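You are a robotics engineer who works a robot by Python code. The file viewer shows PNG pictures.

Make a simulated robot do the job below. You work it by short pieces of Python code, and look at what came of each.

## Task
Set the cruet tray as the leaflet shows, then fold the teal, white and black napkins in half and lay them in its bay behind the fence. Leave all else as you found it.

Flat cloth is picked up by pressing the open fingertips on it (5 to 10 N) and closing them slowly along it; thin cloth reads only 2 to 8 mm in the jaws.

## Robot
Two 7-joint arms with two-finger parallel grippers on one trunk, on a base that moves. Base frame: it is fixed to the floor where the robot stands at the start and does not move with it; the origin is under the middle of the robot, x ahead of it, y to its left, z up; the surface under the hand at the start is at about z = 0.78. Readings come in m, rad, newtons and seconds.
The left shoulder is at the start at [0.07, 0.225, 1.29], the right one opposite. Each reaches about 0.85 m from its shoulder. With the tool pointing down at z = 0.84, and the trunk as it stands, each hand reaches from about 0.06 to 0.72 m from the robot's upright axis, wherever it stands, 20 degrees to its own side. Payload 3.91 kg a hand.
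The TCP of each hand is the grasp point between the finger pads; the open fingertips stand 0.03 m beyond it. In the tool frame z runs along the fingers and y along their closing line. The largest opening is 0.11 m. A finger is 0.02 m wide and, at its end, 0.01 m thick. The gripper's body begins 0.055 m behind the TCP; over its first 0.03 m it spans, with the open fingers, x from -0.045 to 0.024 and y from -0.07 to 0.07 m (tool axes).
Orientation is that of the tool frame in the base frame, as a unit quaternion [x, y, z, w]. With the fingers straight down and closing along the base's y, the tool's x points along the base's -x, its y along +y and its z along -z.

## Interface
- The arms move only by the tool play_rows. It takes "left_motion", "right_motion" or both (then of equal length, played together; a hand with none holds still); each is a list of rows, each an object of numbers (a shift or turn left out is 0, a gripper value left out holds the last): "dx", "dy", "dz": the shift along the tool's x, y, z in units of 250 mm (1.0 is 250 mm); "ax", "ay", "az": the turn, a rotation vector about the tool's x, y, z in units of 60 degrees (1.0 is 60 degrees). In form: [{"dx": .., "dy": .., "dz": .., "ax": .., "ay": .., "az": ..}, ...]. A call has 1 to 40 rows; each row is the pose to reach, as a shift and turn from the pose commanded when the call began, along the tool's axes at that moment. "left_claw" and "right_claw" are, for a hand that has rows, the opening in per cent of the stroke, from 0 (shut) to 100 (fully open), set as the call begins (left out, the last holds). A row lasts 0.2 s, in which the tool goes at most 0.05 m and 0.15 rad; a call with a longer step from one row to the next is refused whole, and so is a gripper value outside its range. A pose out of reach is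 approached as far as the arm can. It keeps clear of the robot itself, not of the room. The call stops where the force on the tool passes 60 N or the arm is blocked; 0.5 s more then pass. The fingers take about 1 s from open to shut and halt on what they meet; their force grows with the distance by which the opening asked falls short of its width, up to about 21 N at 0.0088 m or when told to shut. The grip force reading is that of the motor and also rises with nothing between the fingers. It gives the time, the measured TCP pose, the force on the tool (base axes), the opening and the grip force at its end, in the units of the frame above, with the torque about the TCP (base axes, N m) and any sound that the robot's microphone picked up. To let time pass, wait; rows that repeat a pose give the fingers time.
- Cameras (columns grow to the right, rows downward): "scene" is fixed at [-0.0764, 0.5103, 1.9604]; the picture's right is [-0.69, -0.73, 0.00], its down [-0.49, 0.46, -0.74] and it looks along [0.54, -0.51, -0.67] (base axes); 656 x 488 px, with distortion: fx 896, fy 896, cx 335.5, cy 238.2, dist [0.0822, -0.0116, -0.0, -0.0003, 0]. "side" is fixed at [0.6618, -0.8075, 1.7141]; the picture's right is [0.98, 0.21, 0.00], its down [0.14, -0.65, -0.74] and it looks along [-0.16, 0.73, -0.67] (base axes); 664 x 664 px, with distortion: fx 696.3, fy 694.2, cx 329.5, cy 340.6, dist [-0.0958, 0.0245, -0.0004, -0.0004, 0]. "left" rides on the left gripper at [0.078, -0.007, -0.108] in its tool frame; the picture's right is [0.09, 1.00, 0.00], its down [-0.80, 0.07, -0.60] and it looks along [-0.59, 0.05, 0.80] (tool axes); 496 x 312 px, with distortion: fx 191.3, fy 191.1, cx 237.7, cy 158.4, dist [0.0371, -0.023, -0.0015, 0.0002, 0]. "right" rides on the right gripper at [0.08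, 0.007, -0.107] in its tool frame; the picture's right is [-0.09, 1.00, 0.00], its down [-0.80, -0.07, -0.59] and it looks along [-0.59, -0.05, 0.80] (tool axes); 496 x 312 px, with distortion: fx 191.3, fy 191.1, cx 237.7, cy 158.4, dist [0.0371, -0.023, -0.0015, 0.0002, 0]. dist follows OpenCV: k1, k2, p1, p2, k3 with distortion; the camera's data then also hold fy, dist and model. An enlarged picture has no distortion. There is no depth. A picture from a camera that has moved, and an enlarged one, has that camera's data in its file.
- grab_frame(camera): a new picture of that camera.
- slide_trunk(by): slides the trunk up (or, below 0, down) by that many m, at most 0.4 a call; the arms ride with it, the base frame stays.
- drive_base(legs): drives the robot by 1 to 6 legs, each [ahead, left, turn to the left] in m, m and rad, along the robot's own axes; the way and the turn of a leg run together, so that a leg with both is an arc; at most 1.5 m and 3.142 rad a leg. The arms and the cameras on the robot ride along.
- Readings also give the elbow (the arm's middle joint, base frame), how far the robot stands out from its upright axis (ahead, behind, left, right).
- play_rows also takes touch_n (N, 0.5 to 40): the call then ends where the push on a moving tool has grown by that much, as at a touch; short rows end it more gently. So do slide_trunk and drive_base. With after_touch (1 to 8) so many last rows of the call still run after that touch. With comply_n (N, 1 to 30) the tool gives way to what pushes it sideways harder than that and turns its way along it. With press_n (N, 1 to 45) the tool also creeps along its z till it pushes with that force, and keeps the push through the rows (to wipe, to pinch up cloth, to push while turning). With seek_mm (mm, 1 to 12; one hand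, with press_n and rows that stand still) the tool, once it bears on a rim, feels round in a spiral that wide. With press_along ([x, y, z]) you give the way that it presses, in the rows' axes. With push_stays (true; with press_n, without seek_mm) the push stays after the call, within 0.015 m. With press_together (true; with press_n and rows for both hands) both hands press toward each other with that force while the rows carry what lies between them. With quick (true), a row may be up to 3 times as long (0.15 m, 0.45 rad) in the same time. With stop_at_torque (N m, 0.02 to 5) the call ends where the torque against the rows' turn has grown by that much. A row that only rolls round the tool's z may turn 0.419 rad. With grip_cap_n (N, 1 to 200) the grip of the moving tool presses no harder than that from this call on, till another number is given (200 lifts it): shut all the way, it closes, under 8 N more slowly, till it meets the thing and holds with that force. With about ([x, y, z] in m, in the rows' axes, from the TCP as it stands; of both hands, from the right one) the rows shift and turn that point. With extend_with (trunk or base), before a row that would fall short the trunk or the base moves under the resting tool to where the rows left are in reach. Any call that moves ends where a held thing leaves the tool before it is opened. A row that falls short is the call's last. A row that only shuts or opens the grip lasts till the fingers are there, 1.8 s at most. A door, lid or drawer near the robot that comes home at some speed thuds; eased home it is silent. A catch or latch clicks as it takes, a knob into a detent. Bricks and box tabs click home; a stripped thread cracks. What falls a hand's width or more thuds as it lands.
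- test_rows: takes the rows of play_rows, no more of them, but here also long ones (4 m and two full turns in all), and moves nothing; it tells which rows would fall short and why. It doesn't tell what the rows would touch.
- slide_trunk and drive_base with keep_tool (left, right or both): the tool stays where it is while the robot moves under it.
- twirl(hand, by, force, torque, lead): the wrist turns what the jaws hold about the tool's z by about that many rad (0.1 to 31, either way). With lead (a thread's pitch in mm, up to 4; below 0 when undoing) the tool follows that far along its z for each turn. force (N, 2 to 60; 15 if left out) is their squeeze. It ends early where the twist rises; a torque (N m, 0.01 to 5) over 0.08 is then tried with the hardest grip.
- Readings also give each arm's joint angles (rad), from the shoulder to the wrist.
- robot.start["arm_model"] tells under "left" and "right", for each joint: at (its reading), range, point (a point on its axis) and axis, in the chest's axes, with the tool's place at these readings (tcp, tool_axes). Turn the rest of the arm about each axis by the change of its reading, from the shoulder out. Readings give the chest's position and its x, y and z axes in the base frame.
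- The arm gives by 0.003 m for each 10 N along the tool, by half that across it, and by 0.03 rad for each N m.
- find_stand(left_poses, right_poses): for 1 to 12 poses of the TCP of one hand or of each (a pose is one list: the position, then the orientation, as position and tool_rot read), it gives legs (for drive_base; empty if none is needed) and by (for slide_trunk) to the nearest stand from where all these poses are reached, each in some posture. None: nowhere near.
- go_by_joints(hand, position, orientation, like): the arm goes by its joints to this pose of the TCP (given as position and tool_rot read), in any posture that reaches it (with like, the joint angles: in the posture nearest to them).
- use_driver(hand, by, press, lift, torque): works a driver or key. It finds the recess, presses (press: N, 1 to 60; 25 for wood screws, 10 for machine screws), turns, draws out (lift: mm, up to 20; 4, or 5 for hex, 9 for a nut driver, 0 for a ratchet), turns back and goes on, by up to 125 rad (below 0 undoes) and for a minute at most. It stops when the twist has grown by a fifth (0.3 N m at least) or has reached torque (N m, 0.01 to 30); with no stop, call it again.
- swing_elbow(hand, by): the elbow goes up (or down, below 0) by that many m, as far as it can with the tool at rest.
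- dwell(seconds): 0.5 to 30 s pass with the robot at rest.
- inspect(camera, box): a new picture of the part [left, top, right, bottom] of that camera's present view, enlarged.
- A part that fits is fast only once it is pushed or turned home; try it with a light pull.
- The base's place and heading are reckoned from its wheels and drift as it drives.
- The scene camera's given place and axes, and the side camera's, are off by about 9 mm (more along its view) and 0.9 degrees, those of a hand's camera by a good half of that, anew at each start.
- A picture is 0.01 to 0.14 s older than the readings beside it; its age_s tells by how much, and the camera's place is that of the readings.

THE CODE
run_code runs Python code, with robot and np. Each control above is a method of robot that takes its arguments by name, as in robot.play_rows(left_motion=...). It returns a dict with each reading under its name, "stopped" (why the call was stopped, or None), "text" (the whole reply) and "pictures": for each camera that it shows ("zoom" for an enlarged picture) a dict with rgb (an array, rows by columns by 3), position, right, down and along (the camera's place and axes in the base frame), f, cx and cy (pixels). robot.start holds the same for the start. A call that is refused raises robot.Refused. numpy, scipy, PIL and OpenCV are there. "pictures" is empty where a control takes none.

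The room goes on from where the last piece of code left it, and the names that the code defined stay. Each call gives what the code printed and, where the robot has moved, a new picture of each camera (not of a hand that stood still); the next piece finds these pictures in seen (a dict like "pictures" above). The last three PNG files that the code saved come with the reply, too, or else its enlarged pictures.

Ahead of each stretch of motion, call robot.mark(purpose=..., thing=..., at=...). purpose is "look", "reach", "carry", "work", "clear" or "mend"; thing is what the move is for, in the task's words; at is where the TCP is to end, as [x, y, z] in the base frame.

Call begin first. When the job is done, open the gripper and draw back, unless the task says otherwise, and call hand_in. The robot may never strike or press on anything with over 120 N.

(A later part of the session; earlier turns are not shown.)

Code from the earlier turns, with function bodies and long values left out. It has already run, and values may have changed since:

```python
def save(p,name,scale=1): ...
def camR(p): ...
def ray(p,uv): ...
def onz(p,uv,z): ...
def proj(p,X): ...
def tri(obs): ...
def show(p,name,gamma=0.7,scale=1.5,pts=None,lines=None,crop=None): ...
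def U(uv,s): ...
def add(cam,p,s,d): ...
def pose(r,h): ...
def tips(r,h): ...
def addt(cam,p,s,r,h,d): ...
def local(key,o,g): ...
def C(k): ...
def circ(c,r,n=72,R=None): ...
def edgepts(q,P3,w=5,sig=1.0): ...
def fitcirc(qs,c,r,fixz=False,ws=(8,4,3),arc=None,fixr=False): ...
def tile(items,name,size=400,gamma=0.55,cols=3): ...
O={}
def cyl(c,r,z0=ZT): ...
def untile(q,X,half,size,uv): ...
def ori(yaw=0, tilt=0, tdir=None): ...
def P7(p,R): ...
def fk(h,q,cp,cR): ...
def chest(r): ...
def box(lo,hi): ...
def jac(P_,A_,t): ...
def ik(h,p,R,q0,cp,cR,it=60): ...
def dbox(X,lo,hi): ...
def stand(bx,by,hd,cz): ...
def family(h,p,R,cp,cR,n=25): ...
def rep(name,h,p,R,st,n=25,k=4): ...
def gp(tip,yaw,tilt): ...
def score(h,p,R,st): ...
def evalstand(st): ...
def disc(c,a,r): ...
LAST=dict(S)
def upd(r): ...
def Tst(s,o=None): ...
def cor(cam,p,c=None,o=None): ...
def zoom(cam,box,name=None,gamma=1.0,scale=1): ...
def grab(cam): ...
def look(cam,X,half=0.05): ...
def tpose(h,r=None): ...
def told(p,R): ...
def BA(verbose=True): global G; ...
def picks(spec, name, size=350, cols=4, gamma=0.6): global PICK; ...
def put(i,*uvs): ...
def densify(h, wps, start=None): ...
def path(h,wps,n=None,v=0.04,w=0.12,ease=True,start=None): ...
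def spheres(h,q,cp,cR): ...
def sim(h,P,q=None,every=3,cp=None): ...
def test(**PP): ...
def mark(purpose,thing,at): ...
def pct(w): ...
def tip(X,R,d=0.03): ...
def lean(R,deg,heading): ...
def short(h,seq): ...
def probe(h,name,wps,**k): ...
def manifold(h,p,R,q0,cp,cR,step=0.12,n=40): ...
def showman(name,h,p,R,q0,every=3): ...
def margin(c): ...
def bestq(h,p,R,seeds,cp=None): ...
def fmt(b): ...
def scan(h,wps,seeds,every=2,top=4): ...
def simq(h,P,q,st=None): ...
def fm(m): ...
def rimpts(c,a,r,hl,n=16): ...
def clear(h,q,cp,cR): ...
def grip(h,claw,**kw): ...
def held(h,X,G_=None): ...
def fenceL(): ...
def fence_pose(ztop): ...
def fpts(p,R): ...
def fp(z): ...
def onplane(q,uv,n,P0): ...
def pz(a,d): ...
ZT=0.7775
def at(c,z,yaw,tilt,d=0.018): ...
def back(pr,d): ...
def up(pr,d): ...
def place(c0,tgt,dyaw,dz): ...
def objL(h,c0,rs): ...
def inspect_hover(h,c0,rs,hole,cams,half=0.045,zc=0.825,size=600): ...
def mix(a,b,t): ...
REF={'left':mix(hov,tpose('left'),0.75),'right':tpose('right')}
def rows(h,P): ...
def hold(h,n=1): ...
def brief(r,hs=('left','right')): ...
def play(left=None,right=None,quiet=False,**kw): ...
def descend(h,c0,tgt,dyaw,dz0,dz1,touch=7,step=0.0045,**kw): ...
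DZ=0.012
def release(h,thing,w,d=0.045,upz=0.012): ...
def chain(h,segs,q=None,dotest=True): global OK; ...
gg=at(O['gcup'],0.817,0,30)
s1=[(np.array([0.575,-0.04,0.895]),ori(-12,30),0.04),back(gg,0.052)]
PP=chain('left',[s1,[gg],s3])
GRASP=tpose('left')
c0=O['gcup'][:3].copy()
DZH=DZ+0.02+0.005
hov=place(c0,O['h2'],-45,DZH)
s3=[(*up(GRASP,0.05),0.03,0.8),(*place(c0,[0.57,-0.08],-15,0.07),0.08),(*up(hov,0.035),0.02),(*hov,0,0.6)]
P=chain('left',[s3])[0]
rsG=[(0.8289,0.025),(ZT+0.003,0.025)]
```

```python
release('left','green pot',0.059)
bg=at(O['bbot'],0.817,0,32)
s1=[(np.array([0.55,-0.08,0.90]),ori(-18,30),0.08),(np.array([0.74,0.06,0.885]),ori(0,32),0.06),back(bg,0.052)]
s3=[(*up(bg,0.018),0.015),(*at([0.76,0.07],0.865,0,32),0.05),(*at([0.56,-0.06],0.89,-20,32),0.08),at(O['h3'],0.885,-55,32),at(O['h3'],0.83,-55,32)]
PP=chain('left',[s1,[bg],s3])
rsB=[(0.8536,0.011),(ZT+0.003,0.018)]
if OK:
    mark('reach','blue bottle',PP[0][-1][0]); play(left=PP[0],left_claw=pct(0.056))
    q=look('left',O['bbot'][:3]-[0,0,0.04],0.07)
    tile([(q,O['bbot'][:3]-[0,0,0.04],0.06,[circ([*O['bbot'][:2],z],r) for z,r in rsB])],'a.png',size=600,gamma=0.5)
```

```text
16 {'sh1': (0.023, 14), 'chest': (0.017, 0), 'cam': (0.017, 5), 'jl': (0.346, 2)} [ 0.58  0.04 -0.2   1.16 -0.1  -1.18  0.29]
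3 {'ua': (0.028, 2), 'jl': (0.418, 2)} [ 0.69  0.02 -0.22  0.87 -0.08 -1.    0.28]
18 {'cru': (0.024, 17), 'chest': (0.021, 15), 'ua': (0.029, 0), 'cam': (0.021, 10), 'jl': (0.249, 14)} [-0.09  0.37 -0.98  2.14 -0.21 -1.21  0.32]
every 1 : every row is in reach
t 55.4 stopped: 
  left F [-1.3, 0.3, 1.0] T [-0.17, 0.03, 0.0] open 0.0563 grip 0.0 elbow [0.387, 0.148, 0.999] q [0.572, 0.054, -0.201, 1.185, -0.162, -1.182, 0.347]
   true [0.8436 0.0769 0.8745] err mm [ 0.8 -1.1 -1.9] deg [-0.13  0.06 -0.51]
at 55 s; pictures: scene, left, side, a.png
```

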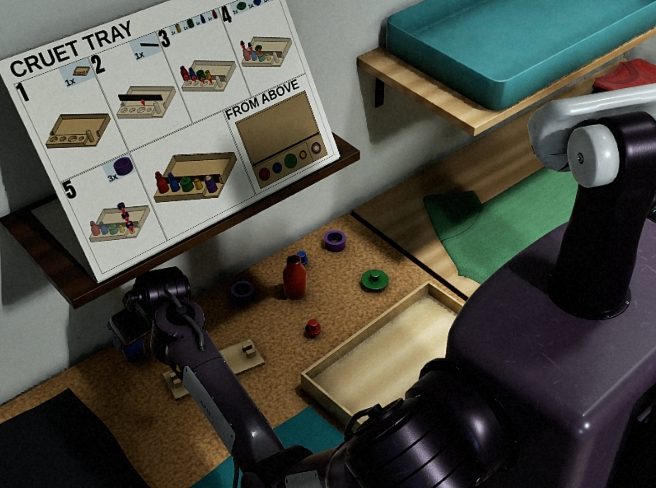

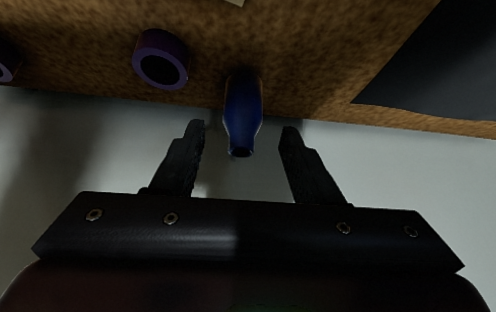

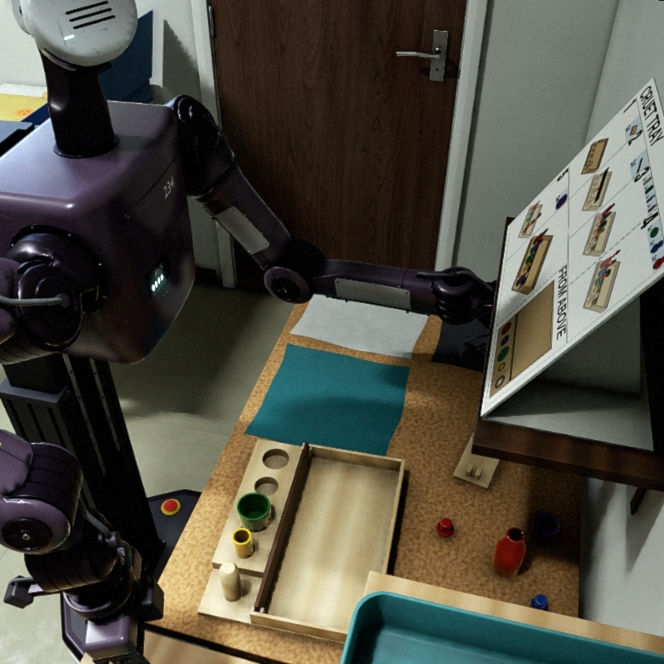

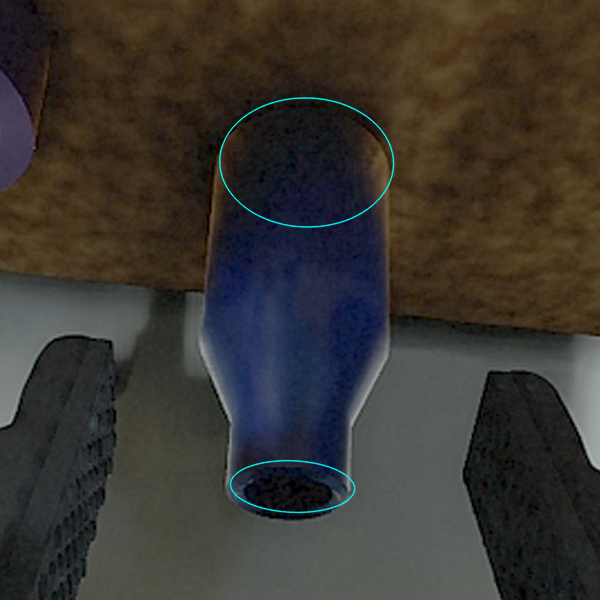

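```python
O['bbot'][1]-=0.0005; bg=at(O['bbot'],0.817,0,32)
P=path('left',[bg],v=0.018); mark('reach','blue bottle',P[-1][0]); play(left=P,quiet=True)
grip('left',0); GRASP=tpose('left')
c0=O['bbot'][:3].copy(); c0[1]=GRASP[0][1]; hov=place(c0,O['h3'],-55,DZH+0.001)
s3=[(*up(GRASP,0.028),0.015,0.6),(*place(c0,[0.77,0.07],0,0.045),0.05),(*place(c0,[0.56,-0.06],-20,0.074),0.08),(*up(hov,0.033),0.02),(*hov,0,0.6)]
P=chain('left',[s3])[0]
if OK and 0.032<LAST['left_opening']<0.038:
    mark('carry','blue bottle',P[-1][0]); play(left=P)
    Q=inspect_hover('left',c0,rsB,O['h3'],['side','right','left'],half=0.055,zc=0.845)
```

```text
t 58.2 stopped: 
  left F [-0.2, 1.0, -0.3] T [-0.14, 0.14, -0.03] open 0.0353 grip 21.1 elbow [0.411, 0.143, 1.018] q [0.677, 0.038, -0.236, 0.902, -0.122, -1.005, 0.333]
   true [0.8707 0.0778 0.8307] err mm [ 0.   0.7 -0.6] deg [-0.08 -0.06 -0.02]
18 {'chest': (0.021, 15), 'cam': (0.02, 10), 'jl': (0.245, 14)} [-0.1   0.34 -0.95  2.19 -0.3  -1.28  0.37]
every 1 : every row is in reach
t 62.3 stopped: 
  left F [-0.4, -0.9, 2.6] T [0.11, 0.06, 0.33] open 0.0353 grip 21.2 elbow [0.191, 0.223, 0.953] q [-0.098, 0.351, -0.962, 2.199, -0.265, -1.286, 0.353]
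   true [ 0.4174 -0.1694  0.8688] err mm [ 0.5 -1.8  0.1] deg [0.06 0.   0.27]
at 62 s; pictures: scene, left, side, a.png, b.png
```

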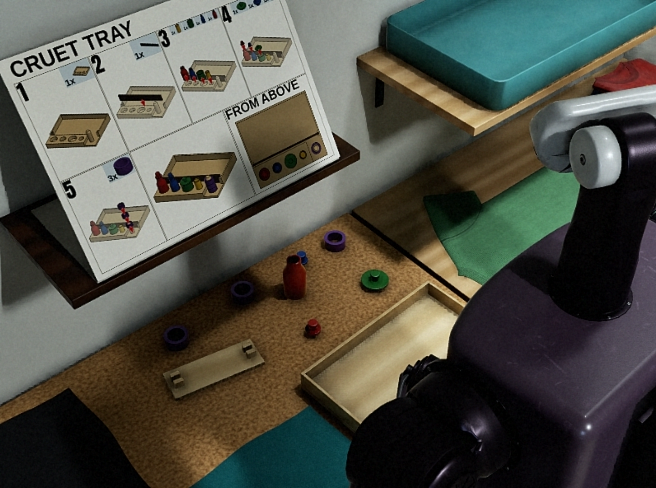

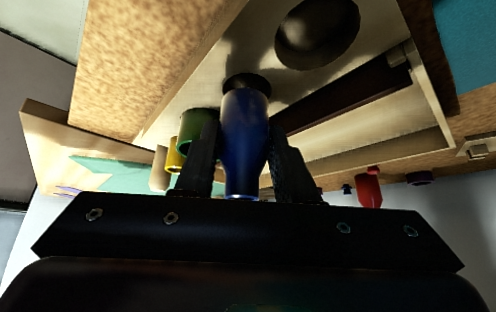

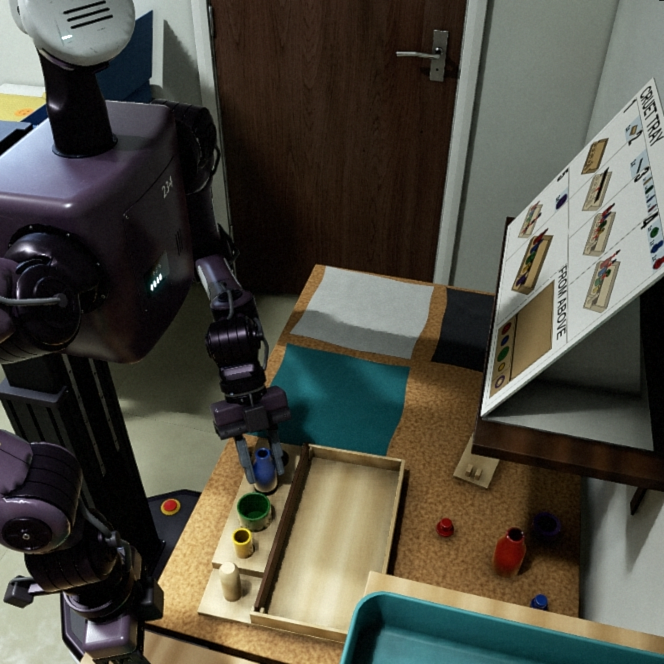

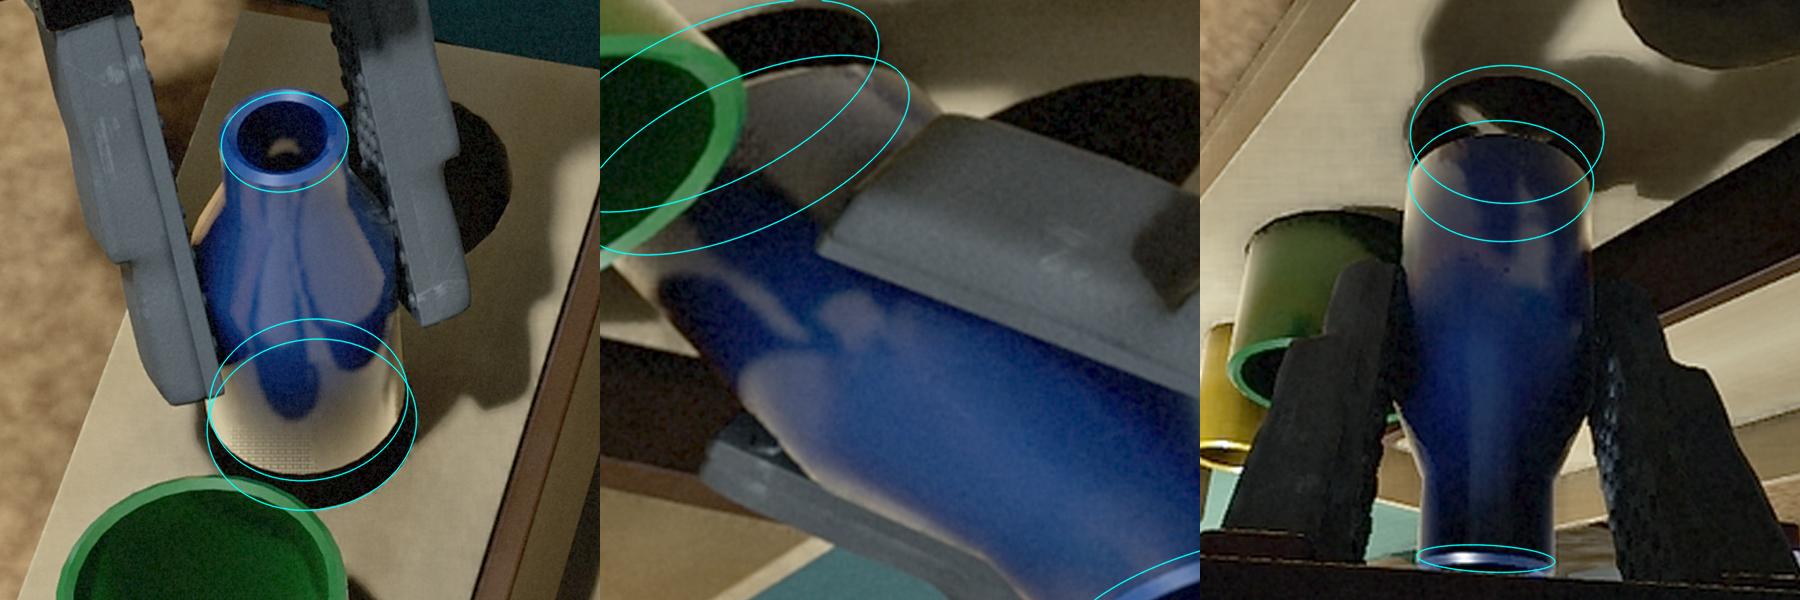

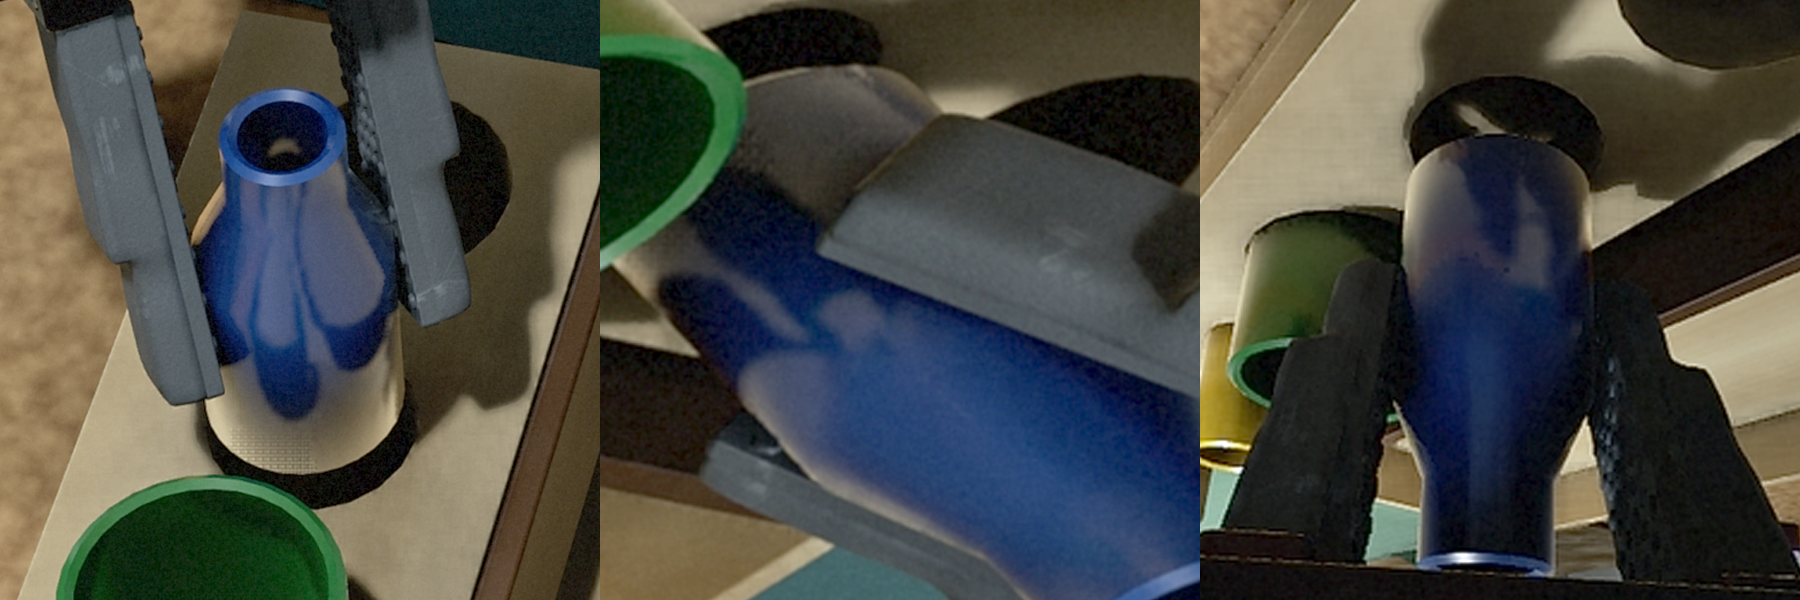

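```python
REF['left']=mix(hov,tpose('left'),0.85)
c0[0]-=0.0002
mark('carry','blue bottle',place(c0,O['h3'],-55,DZ)[0])
descend('left',c0,O['h3'],-55,DZH+0.0005,DZ-0.0012); print('want',DZ)
Q=inspect_hover('left',c0,rsB,O['h3'],['side','right','left'],half=0.055,zc=0.83,size=400)
```

```text
t 64.1 stopped: 
  left F [-1.4, 0.5, 5.9] T [0.14, -0.03, 0.2] open 0.0353 grip 21.1 elbow [0.202, 0.237, 0.957] q [-0.059, 0.398, -1.005, 2.142, -0.248, -1.203, 0.387]
   true [ 0.417  -0.1677  0.8428] err mm [-0.   0.   1.3] deg [ 0.2   0.01 -0.19]
   dz now 0.0121
want 0.012
at 64 s; pictures: scene, left, side, a.png, b.png
```

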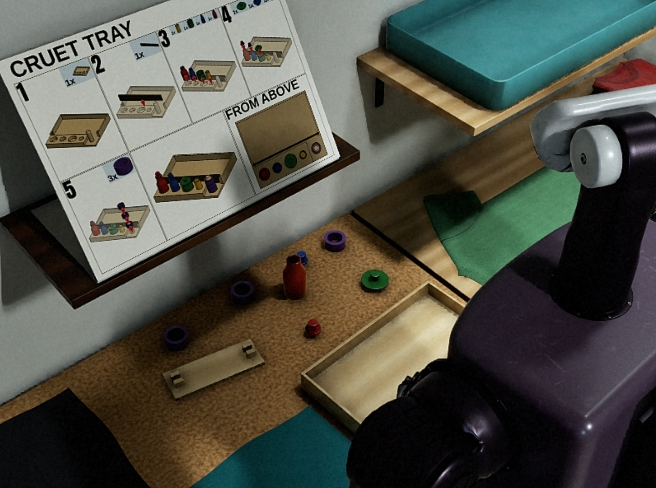

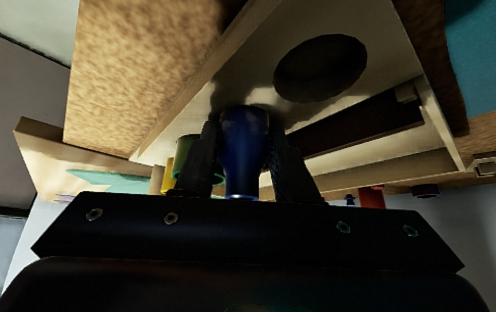

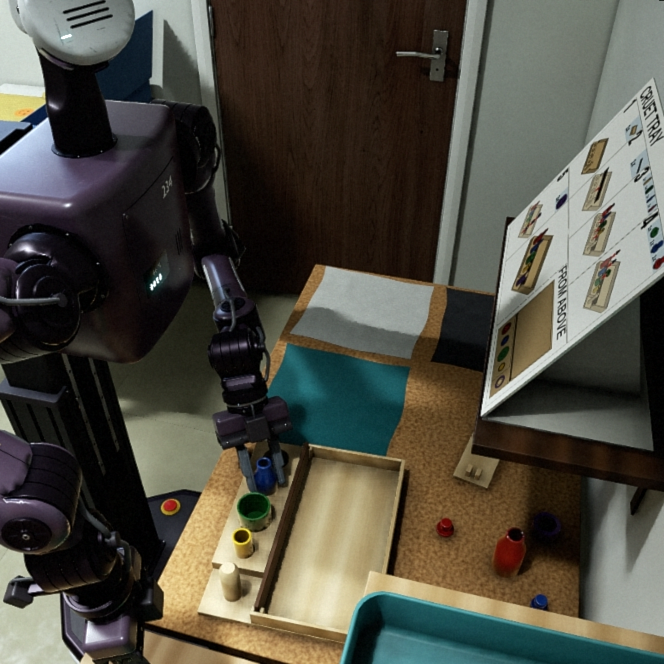

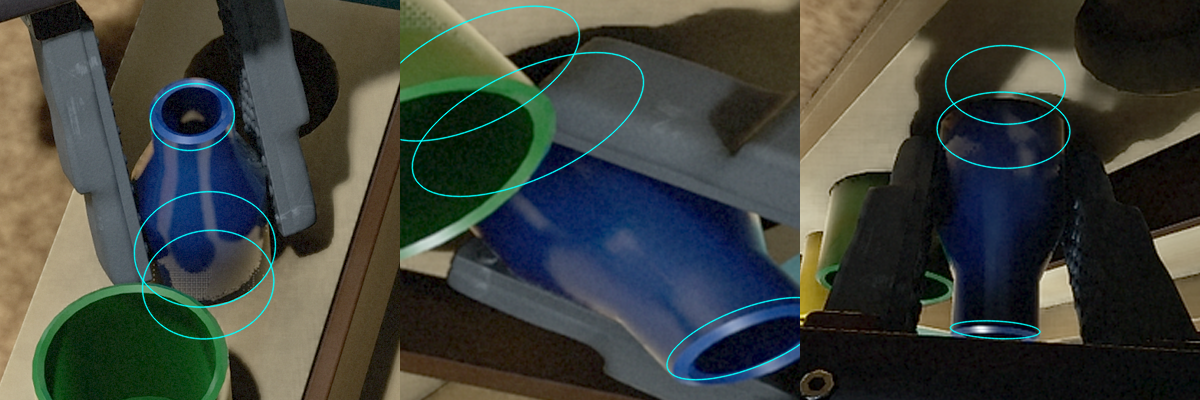

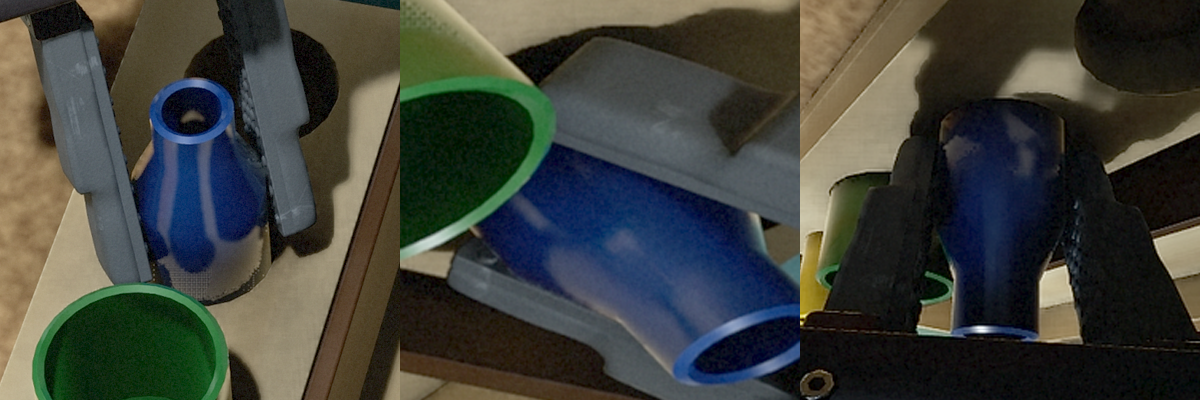

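```python
def refit(n,cams,ws=(5,3,2)):
    qs=[look(c,O[n][:3]) for c in cams]; O[n]=fitcirc(qs,O[n][:3],O[n][3],ws=ws); print(n,O[n]); return qs
for n in('rbot','ring2','rstop','bstop'): refit(n,('scene','side'))
for tl,hp,hq in ((20,10,60),(25,10,65),(30,10,70),(20,20,70),(15,10,60)):
    rg=at(O['rbot'],0.820,hp,tl)
    s1=[(np.array([0.50,-0.36,0.94]),ori(15,15),0.08),(np.array([0.68,-0.25,0.90]),ori(hp,tl+5),0.06),back(rg,0.052)]
    s3=[(*up(rg,0.028),0.015),(*at([0.70,-0.225],0.875,hp+5,tl),0.05),(*at([0.52,-0.14],0.895,40,tl),0.08),at(O['h4'],0.89,hq,tl),at(O['h4'],0.832,hq,tl)]
    print('--',tl,hp,hq); PP=chain('right',[s1,[rg],s3])
e=up(back(REF['left'],0.045),0.012)
for w in ((np.array([0.43,0.03,0.92]),ori(-45,25)),(np.array([0.47,0.06,0.92]),ori(-35,25)),(np.array([0.40,0.04,0.92]),ori(-55,25))):
    chain('left',[[e,w]])
```

```text
rbot [ 0.8036 -0.2199  0.8635  0.01  ]
ring2 [ 0.8625 -0.1438  0.7985  0.021 ]
rstop [ 0.7087 -0.1785  0.8044  0.0088]
bstop [ 0.8527 -0.2791  0.8056  0.0079]
-- 20 10 60
15 {'sh1': (-0.009, 13), 'jl': (0.03, 5)} [ 1.08  0.41 -1.04  1.11 -1.24 -0.65  1.76]
3 {'sh1': (-0.008, 2), 'jl': (0.285, 0)} [ 1.06  0.34 -1.1   0.92 -1.07 -0.6   1.61]
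14 {'sh1': (-0.008, 1), 'jl': (0.03, 5)} [ 0.82  0.72 -1.45  2.25 -1.18 -0.78  1.74]
every 1 : right hand would fall short: row 29, 30, 31, 32, 33 (row 29: the arm would meet the other arm; short by 0.024 m and 0.087 rad; the last pose is in reach with the trunk moved by -0.3 m; )
-- 25 10 65
15 {'sh1': (-0.003, 14), 'jl': (0.03, 5)} [ 0.96  0.47 -0.95  1.25 -1.15 -0.74  1.7 ]
3 {'sh1': (-0.004, 0), 'jl': (0.379, 0)} [ 0.96  0.39 -1.02  1.06 -0.96 -0.68  1.55]
15 {'sh1': (-0.005, 1), 'jl': (0.03, 8)} [ 0.48  0.8  -1.14  2.27 -1.08 -0.8   1.33]
every 1 : right hand would fall short: row 30, 31, 32, 33, 34 (row 30: the arm would meet the other arm; short by 0.028 m and 0.122 rad; the last pose is in reach with the trunk moved by -0.35 m; )
-- 30 10 70
15 {'sh1': (0.018, 14), 'jl': (0.03, 5)} [ 0.84  0.51 -0.87  1.37 -1.03 -0.81  1.61]
3 {'sh1': (0.016, 0), 'jl': (0.507, 0)} [ 0.86  0.44 -0.96  1.17 -0.84 -0.74  1.45]
16 {'sh1': (0.018, 0), 'cru': (0.024, 15), 'jl': (0.12, 12)} [ 0.32  0.88 -1.02  2.28 -0.92 -0.71  1.04]
every 1 : right hand would fall short: row 30, 31, 32, 33, 34, 35 (row 30: the arm would meet the other arm; short by 0.009 m and 0.052 rad; another posture of the arm reaches the last pose; )
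-- 20 20 70
15 {'sh1': (-0.009, 13), 'jl': (0.03, 5)} [ 1.06  0.43 -1.    1.1  -1.23 -0.59  1.55]
3 {'sh1': (-0.007, 2), 'jl': (0.287, 0)} [ 1.04  0.35 -1.06  0.91 -1.07 -0.55  1.4 ]
16 {'sh1': (-0.006, 1), 'jl': (0.03, 6)} [ 0.78  0.74 -1.39  2.23 -1.19 -0.7   1.52]
every 1 : right hand would fall short: row 30, 31, 32, 33, 34, 35 (row 30: the arm would meet the other arm; short by 0.011 m and 0.052 rad; the last pose is in reach with the trunk moved by -0.3 m; )
-- 15 10 60
15 {'sh1': (-0.008, 14), 'jl': (0.03, 5)} [ 1.2   0.34 -1.17  0.94 -1.29 -0.51  1.8 ]
3 {'sh1': (-0.008, 1), 'jl': (0.224, 0)} [ 1.17  0.26 -1.22  0.75 -1.14 -0.47  1.66]
14 {'sh1': (-0.009, 0), 'jl': (0.03, 4)} [ 1.04  0.61 -1.62  2.21 -1.26 -0.68  1.96]
every 1 : right hand would fall short: row 29, 30, 31, 32, 33 (row 29: the arm would meet the other arm; short by 0.024 m and 0.087 rad; the last pose is in reach with the trunk moved by -0.25 m; )
8 {'chest': (-0.002, 7), 'ua': (-0.049, 6), 'cam': (0.011, 7), 'jl': (0.03, 7), 'err': (-0.227, 7)} [-0.67 -0.37 -0.09  2.48 -0.42 -1.58 -0.58]
every 1 : left hand would fall short: row 7, 8, 9 (row 7: joint 4, 5 at its end (1 is at the shoulder); short by 0.016 m and 0.017 rad; the last pose is in reach with the trunk moved by 0.05 m; )
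9 {'chest': (0.002, 6), 'ua': (-0.047, 6), 'cam': (0.01, 7), 'jl': (0.03, 8), 'err': (-0.04, 8)} [-0.57 -0.37 -0.02  2.48 -0.23 -1.6  -0.61]
every 1 : every row is in reach
8 {'chest': (-0.013, 6), 'ua': (-0.05, 5), 'cam': (0.019, 4), 'jl': (0.03, 7), 'err': (-0.25, 7)} [-0.37  0.33 -0.6   2.48  1.44 -1.76 -1.68]
every 1 : left hand would fall short: row 6, 7, 8, 9 (row 6: joint 4, 5 at its end (1 is at the shoulder); short by 0.023 m and 0.017 rad; the last pose is in reach with the trunk moved by 0.05 m; )
at 64 s; pictures: scene, side, 377_zoom.png, 379_zoom.png, 381_zoom.png
```

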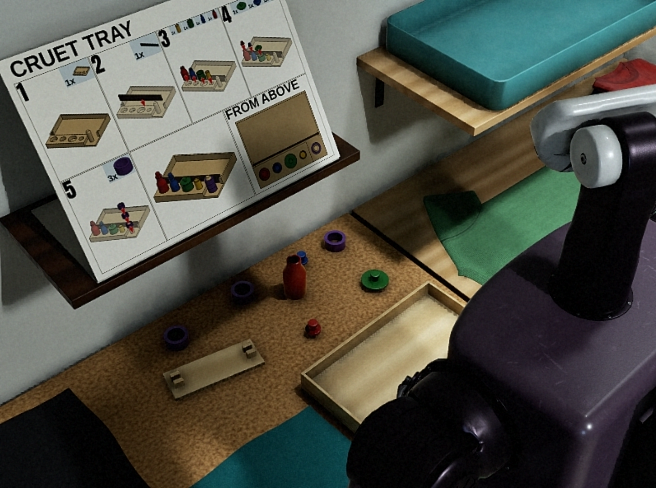

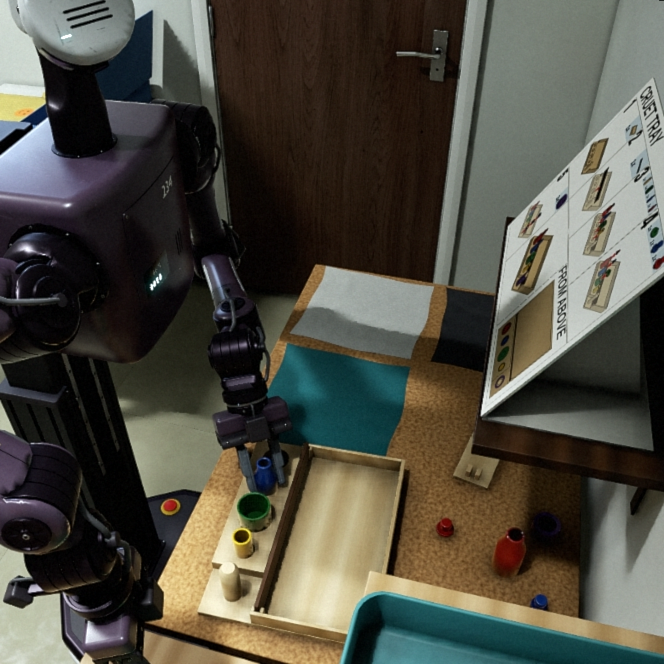

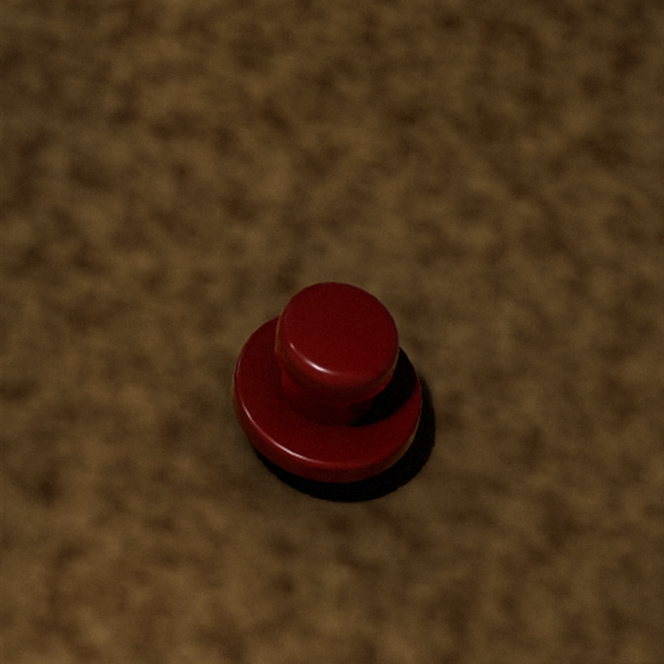

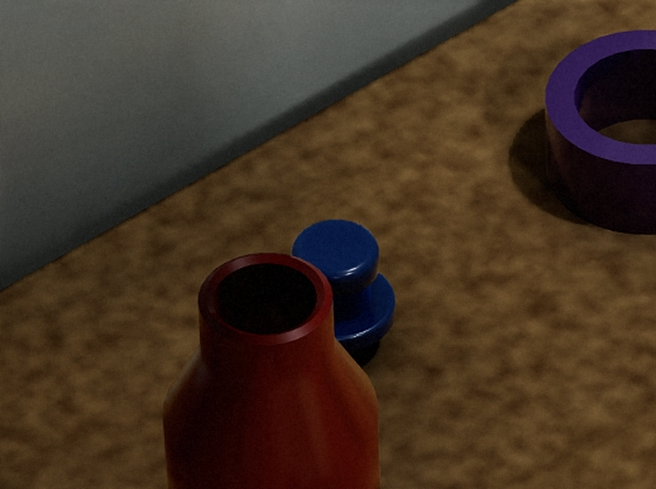

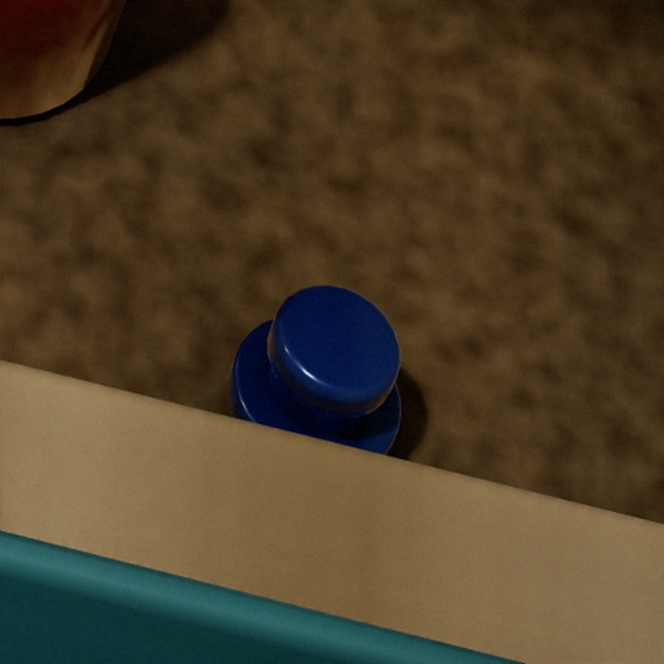

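```python
pl,Rl=tpose('left'); gl=cor('left',grab('left')); CAMT={'left':(Rl.inv().apply(gl['position']-pl),Rl.inv().apply(camR(gl)),gl)}
pr_,Rr=tpose('right'); gr=cor('right',grab('right')); CAMT['right']=(Rr.inv().apply(gr['position']-pr_),Rr.inv().apply(camR(gr)),gr)
def vcam(h,p,R):
    t,M,g=CAMT[h]; q=dict(g); q['position']=p+R.apply(t); q['right'],q['down'],q['along']=R.apply(M); return q
T=np.array([[0.4215,-0.118,0.875],[0.422,-0.175,0.867],[0.4225,-0.236,0.84],[0.4215,-0.118,0.81]])
res=[]; q0=np.array(LAST['left_joint angles']); e=up(back(REF['left'],0.045),0.012)
for x in (0.44,0.48,0.52):
  for y in (0.02,0.06):
    for z in (0.89,0.93):
      for hd,tl in ((-30,15),(-30,25),(-45,20),(-45,30),(-60,25),(-15,10)):
        w=(np.array([x,y,z]),ori(hd,tl)); c=vcam('left',*w); uv=proj(c,T)
        vis=(((T-c['position'])@c['along'])>0.05).all() and (uv[:,0]>15).all() and (uv[:,1]>10).all() and (uv[:,1]<180).all() and ((uv[:,0]<185)|(uv[:,1]<110)).all()
        if not vis: continue
        m,Qs=simq('left',path('left',[e,w]),q0); mm={k:v[0] for k,v in m.items()}; res.append((min(margin(mm),mm['err']),x,y,z,hd,tl,uv[0].round(0),Qs[-1].round(2)))
res.sort(key=lambda a:-a[0])
for a in res[:8]: print(a)
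```

```text
(0.008, 0.44, 0.02, 0.89, -30, 15, array([ 86., 172.]), array([-0.55,  0.05, -0.27,  2.44, -0.33, -1.66,  0.05]))
(0.0048, 0.48, 0.02, 0.93, -30, 25, array([58., 94.]), array([-0.51, -0.13, -0.18,  2.48, -0.38, -1.6 , -0.09]))
(0.0045, 0.44, 0.02, 0.89, -30, 25, array([ 89., 161.]), array([-0.65,  0.01, -0.11,  2.48, -0.72, -1.39,  0.3 ]))
(-0.004, 0.48, 0.02, 0.93, -30, 15, array([ 64., 106.]), array([-0.36, -0.12, -0.23,  2.41, -0.35, -1.85, -0.04]))
(-0.032, 0.48, 0.02, 0.89, -45, 20, array([ 77., 167.]), array([-0.48, -0.36, -0.03,  2.35, -0.58, -1.66, -0.39]))
(-0.033, 0.52, 0.02, 0.93, -45, 20, array([ 46., 108.]), array([-0.28, -0.37, -0.05,  2.31, -0.42, -1.82, -0.48]))
(-0.034, 0.48, 0.02, 0.93, -45, 20, array([ 98., 133.]), array([-0.44, -0.37, -0.09,  2.43, -0.48, -1.79, -0.45]))
(-0.036000000000000004, 0.52, 0.06, 0.93, -45, 20, array([ 37., 128.]), array([-0.27, -0.37,  0.03,  2.34, -0.24, -1.85, -0.74]))
at 64 s; pictures: none, as the robot has not moved
```

```python
release('left','blue bottle',0.046,d=0.055,upz=0.014)
WL=(np.array([0.475,0.02,0.905]),ori(-27,22))
rg=at(O['rbot'],0.823,10,33)
s1=[(np.array([0.50,-0.37,0.94]),ori(15,18),0.08),(np.array([0.68,-0.25,0.90]),ori(10,33),0.06),back(rg,0.052)]
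PP=chain('right',[s1,[rg]]); ok1=OK
PL=path('left',[(np.array([0.43,-0.07,0.915]),ori(-38,27),0.04),WL],n=len(PP[0])); m,Qs=simq('left',PL,np.array(LAST['left_joint angles'])); print(fm(m),Qs[-1].round(2))
t=test(left=PL,right=PP[0])['text']
rsR=[(0.8635,0.013),(ZT+0.003,0.021)]
if ok1 and t.startswith('every'):
    mark('reach','red bottle',PP[0][-1][0]); play(left=PL,right=PP[0],right_claw=pct(0.062))
    q=look('right',O['rbot'][:3]-[0,0,0.04],0.07)
    tile([(q,O['rbot'][:3]-[0,0,0.04],0.065,[circ([*O['rbot'][:2],z],r) for z,r in rsR])],'a.png',size=600,gamma=0.5)
```

```text
14 {'jl': (0.033, 6)} [ 0.74  0.52 -0.78  1.44 -0.94 -0.87  1.5 ]
3 {'jl': (0.592, 0)} [ 0.78  0.45 -0.88  1.24 -0.75 -0.78  1.35]
every 1 : every row is in reach
{'chest': (0.013, 5), 'ua': (0.007, 13), 'cam': (0.009, 13), 'jl': (0.071, 8)} [-0.5  -0.11 -0.15  2.42 -0.58 -1.59  0.16]
test: left hand would fall short: row 4, 5, 6, 7, 8, 9, 10, 11, 12, 13, 14 (row 4: the arm would meet the robot's body; short by 0.011 m and 0.035 rad; another posture of the arm reaches the last pose; with extend_with the robot looks for a place from which the rows are in reach)
at 67 s; pictures: scene, left, side
```

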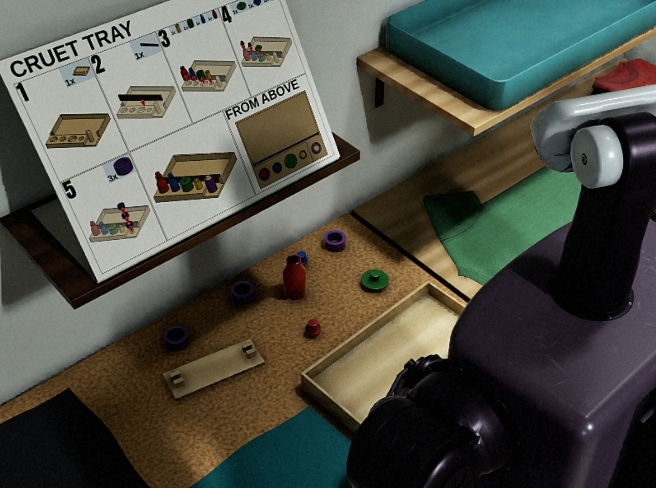

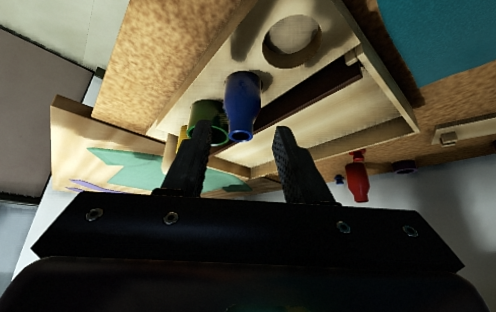

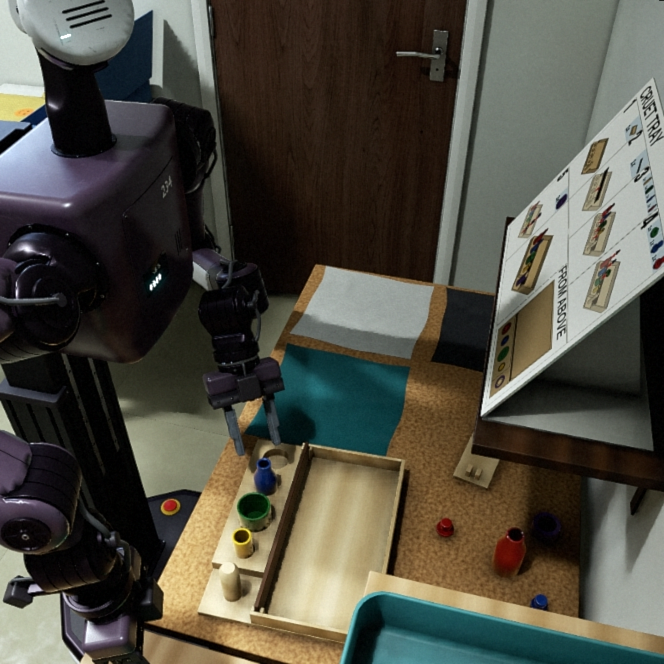

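```python
for via,WL in (((np.array([0.46,-0.08,0.905]),ori(-42,24)),(np.array([0.485,0.02,0.90]),ori(-27,21))),((np.array([0.47,-0.08,0.90]),ori(-42,22)),(np.array([0.49,0.02,0.895]),ori(-25,20)))):
    PL=path('left',[(*via,0.04),WL],n=len(PP[0])); m,Qs=simq('left',PL,np.array(LAST['left_joint angles'])); print(fm(m),Qs[-1].round(2),proj(vcam('left',*WL),T).round(0).tolist())
    t=test(left=PL,right=PP[0])['text']
    if t.startswith('every'): break
if t.startswith('every'):
    mark('reach','red bottle',PP[0][-1][0]); play(left=PL,right=PP[0],right_claw=pct(0.062))
    q=look('right',O['rbot'][:3]-[0,0,0.04],0.07)
    tile([(q,O['rbot'][:3]-[0,0,0.04],0.065,[circ([*O['rbot'][:2],z],r) for z,r in rsR])],'a.png',size=600,gamma=0.5)
```

```text
{'chest': (0.016, 3), 'ua': (-0.0, 13), 'cam': (0.006, 12), 'jl': (0.136, 13)} [-0.45 -0.15 -0.12  2.38 -0.64 -1.62  0.18] [[21.0, 114.0], [-8.0, 126.0], [-16.0, 121.0], [69.0, 60.0]]
test: every row is in reach
t 70.1 stopped: 
  left F [-1.8, -1.4, 1.3] T [0.06, -0.15, 0.18] open 0.0462 grip 0.1 elbow [0.088, 0.096, 0.968] q [-0.482, -0.126, -0.127, 2.4, -0.588, -1.593, 0.145]
  right F [-1.8, 0.6, 2.2] T [-0.01, -0.36, -0.09] open 0.0619 grip 0.1 elbow [0.414, -0.465, 1.082] q [0.871, 0.585, -0.986, 1.466, -0.949, -0.78, 1.67]
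   true [0.4845 0.0212 0.8989] err mm [-0.5  1.2 -1.1] deg [-0.13 -0.18  0.05]
   true [ 0.766  -0.2257  0.8814] err mm [-0.1  0.9 -0.3] deg [-0.25  0.08 -0.01]
at 70 s; pictures: scene, right, left, side, a.png
```

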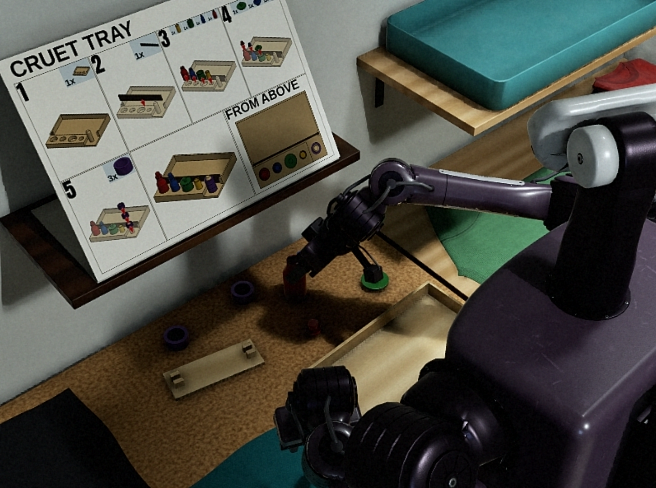

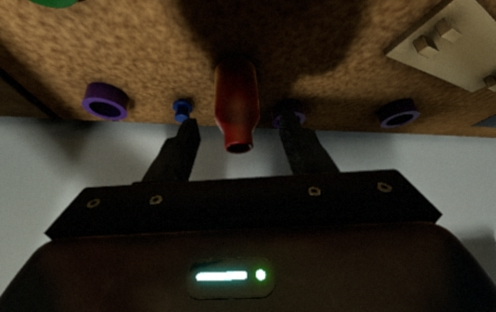

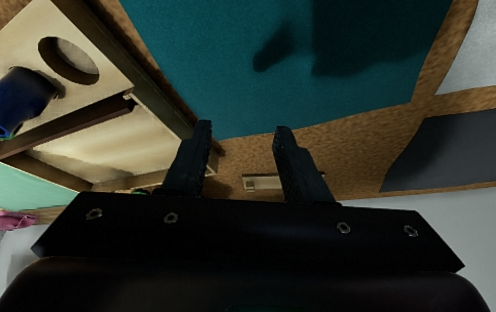

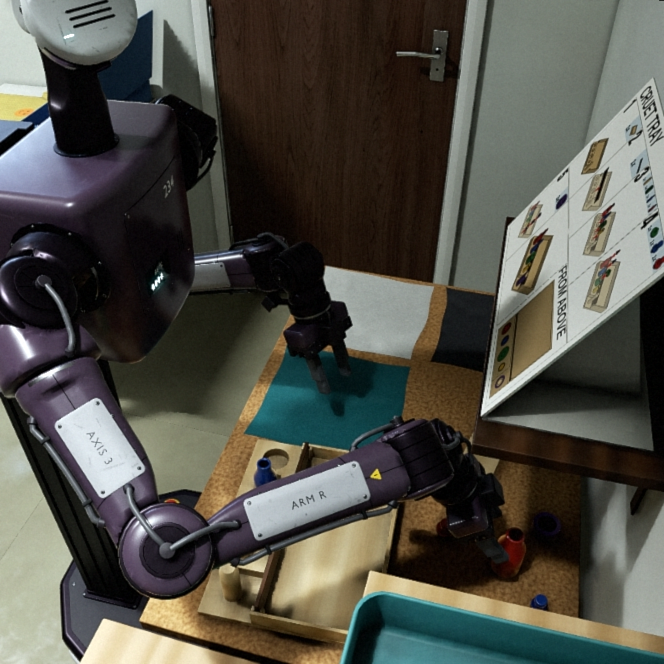

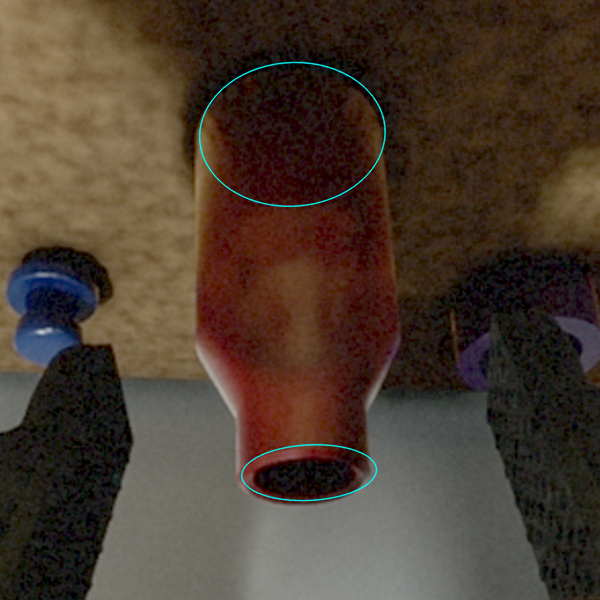

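```python
O['rbot'][1]-=0.0007; rg=at(O['rbot'],0.823,10,33)
P=path('right',[rg],v=0.018); mark('reach','red bottle',P[-1][0]); play(right=P,quiet=True)
grip('right',0); GRASP=tpose('right')
def centred(c,h):
    yv=GRASP[1].apply([0,1,0]); c=np.array(c[:3],float); d=(c-GRASP[0])@yv; print('off-centre mm',round(d*1000,2)); c[:2]-=d*yv[:2]; return c
c0=centred(O['rbot'],'right'); DY=62; hov=place(c0,O['h4'],DY,DZH+0.001)
s3=[(*up(GRASP,0.034),0.015,0.6),(*place(c0,[0.71,-0.225],3,0.06),0.04),(*place(c0,[0.55,-0.13],28,0.076),0.06),(*place(c0,[0.445,-0.108],DY-5,0.074),0.02),(*up(hov,0.025),0.01,0.7),(*hov,0,0.6)]
PP=chain('right',[s3,[up(hov,-0.027)]]); P=PP[0]
for p,R in P[-9:]:
    cam=p+R.apply([0.085,0,-0.116]); b=p+R.apply(GRASP[1].inv().apply([*c0[:2],ZT]-GRASP[0])); print(b.round(3),cam.round(3))
```

```text
t 72.8 stopped: 
  right F [-0.5, -0.7, 0.6] T [0.25, -0.29, 0.08] open 0.0413 grip 21.2 elbow [0.423, -0.444, 1.074] q [0.873, 0.504, -1.051, 1.264, -0.766, -0.707, 1.513]
   true [ 0.7944 -0.2221  0.8373] err mm [ 0.2  0.2 -0.6] deg [ 0.32 -0.04 -0.01]
off-centre mm -0.02
16 {'sh1': (0.015, 1), 'jl': (0.105, 13)} [ 0.47  0.97 -1.12  2.36 -0.88 -0.61  1.11]
3 {'cru': (0.021, 2), 'jl': (0.174, 0)} [ 0.42  0.97 -1.16  2.29 -0.77 -0.62  0.97]
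every 1 : every row is in reach
[ 0.588 -0.153  0.85 ] [ 0.467 -0.229  0.96 ]
[ 0.554 -0.136  0.852] [ 0.441 -0.226  0.963]
[ 0.524 -0.125  0.853] [ 0.423 -0.228  0.964]
[ 0.499 -0.119  0.853] [ 0.411 -0.233  0.963]
[ 0.475 -0.114  0.852] [ 0.4   -0.237  0.963]
[ 0.45  -0.11   0.851] [ 0.391 -0.241  0.962]
[ 0.428 -0.115  0.843] [ 0.38  -0.251  0.954]
[ 0.421 -0.118  0.826] [ 0.377 -0.255  0.937]
[ 0.421 -0.118  0.816] [ 0.377 -0.255  0.926]
at 73 s; pictures: scene, right, side
```

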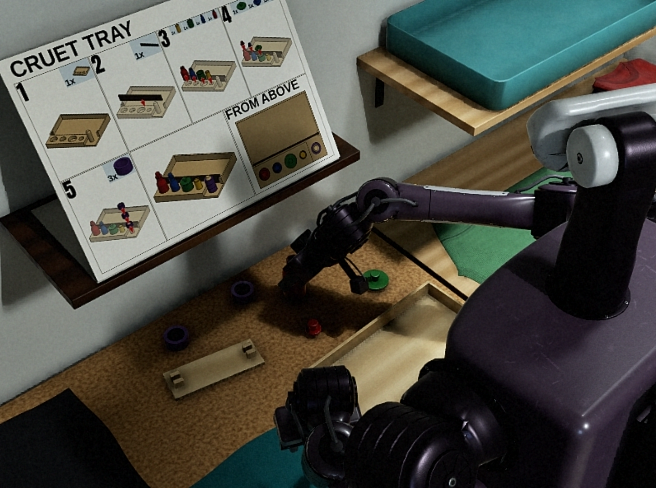

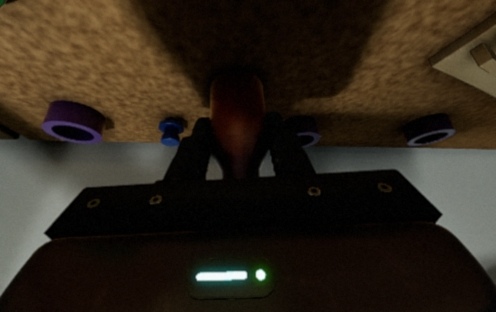

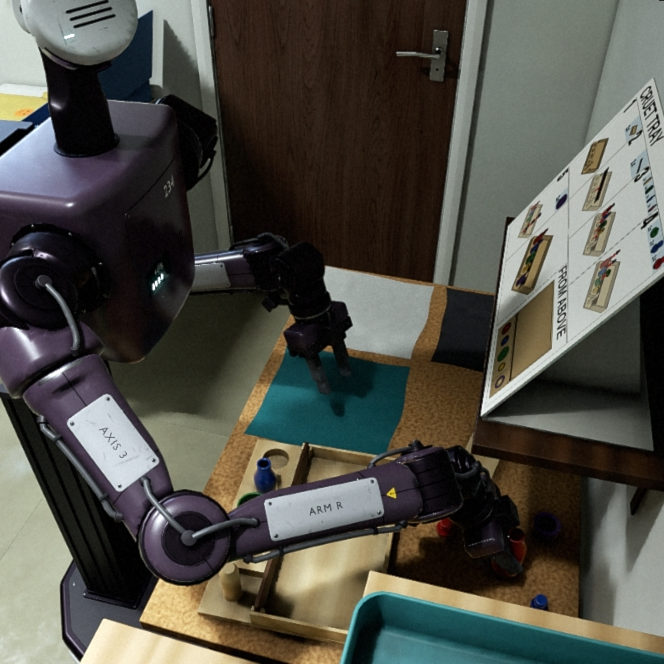

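```python
mark('carry','red bottle',P[-1][0]); play(right=P)
Q=inspect_hover('right',c0,rsR,O['h4'],['side','right','left'],half=0.06,zc=0.84)
```

```text
t 76.6 stopped: 
  right F [1.2, 0.3, 2.3] T [-0.15, 0.11, 0.48] open 0.0413 grip 21.3 elbow [0.3009, -0.549, 1.077] q [0.468, 0.96, -1.122, 2.363, -0.892, -0.627, 1.11]
   true [ 0.4175 -0.1275  0.8743] err mm [-1.  -0.6 -1. ] deg [-0.12  0.12  0.16]
at 77 s; pictures: scene, right, side, a.png, b.png
```

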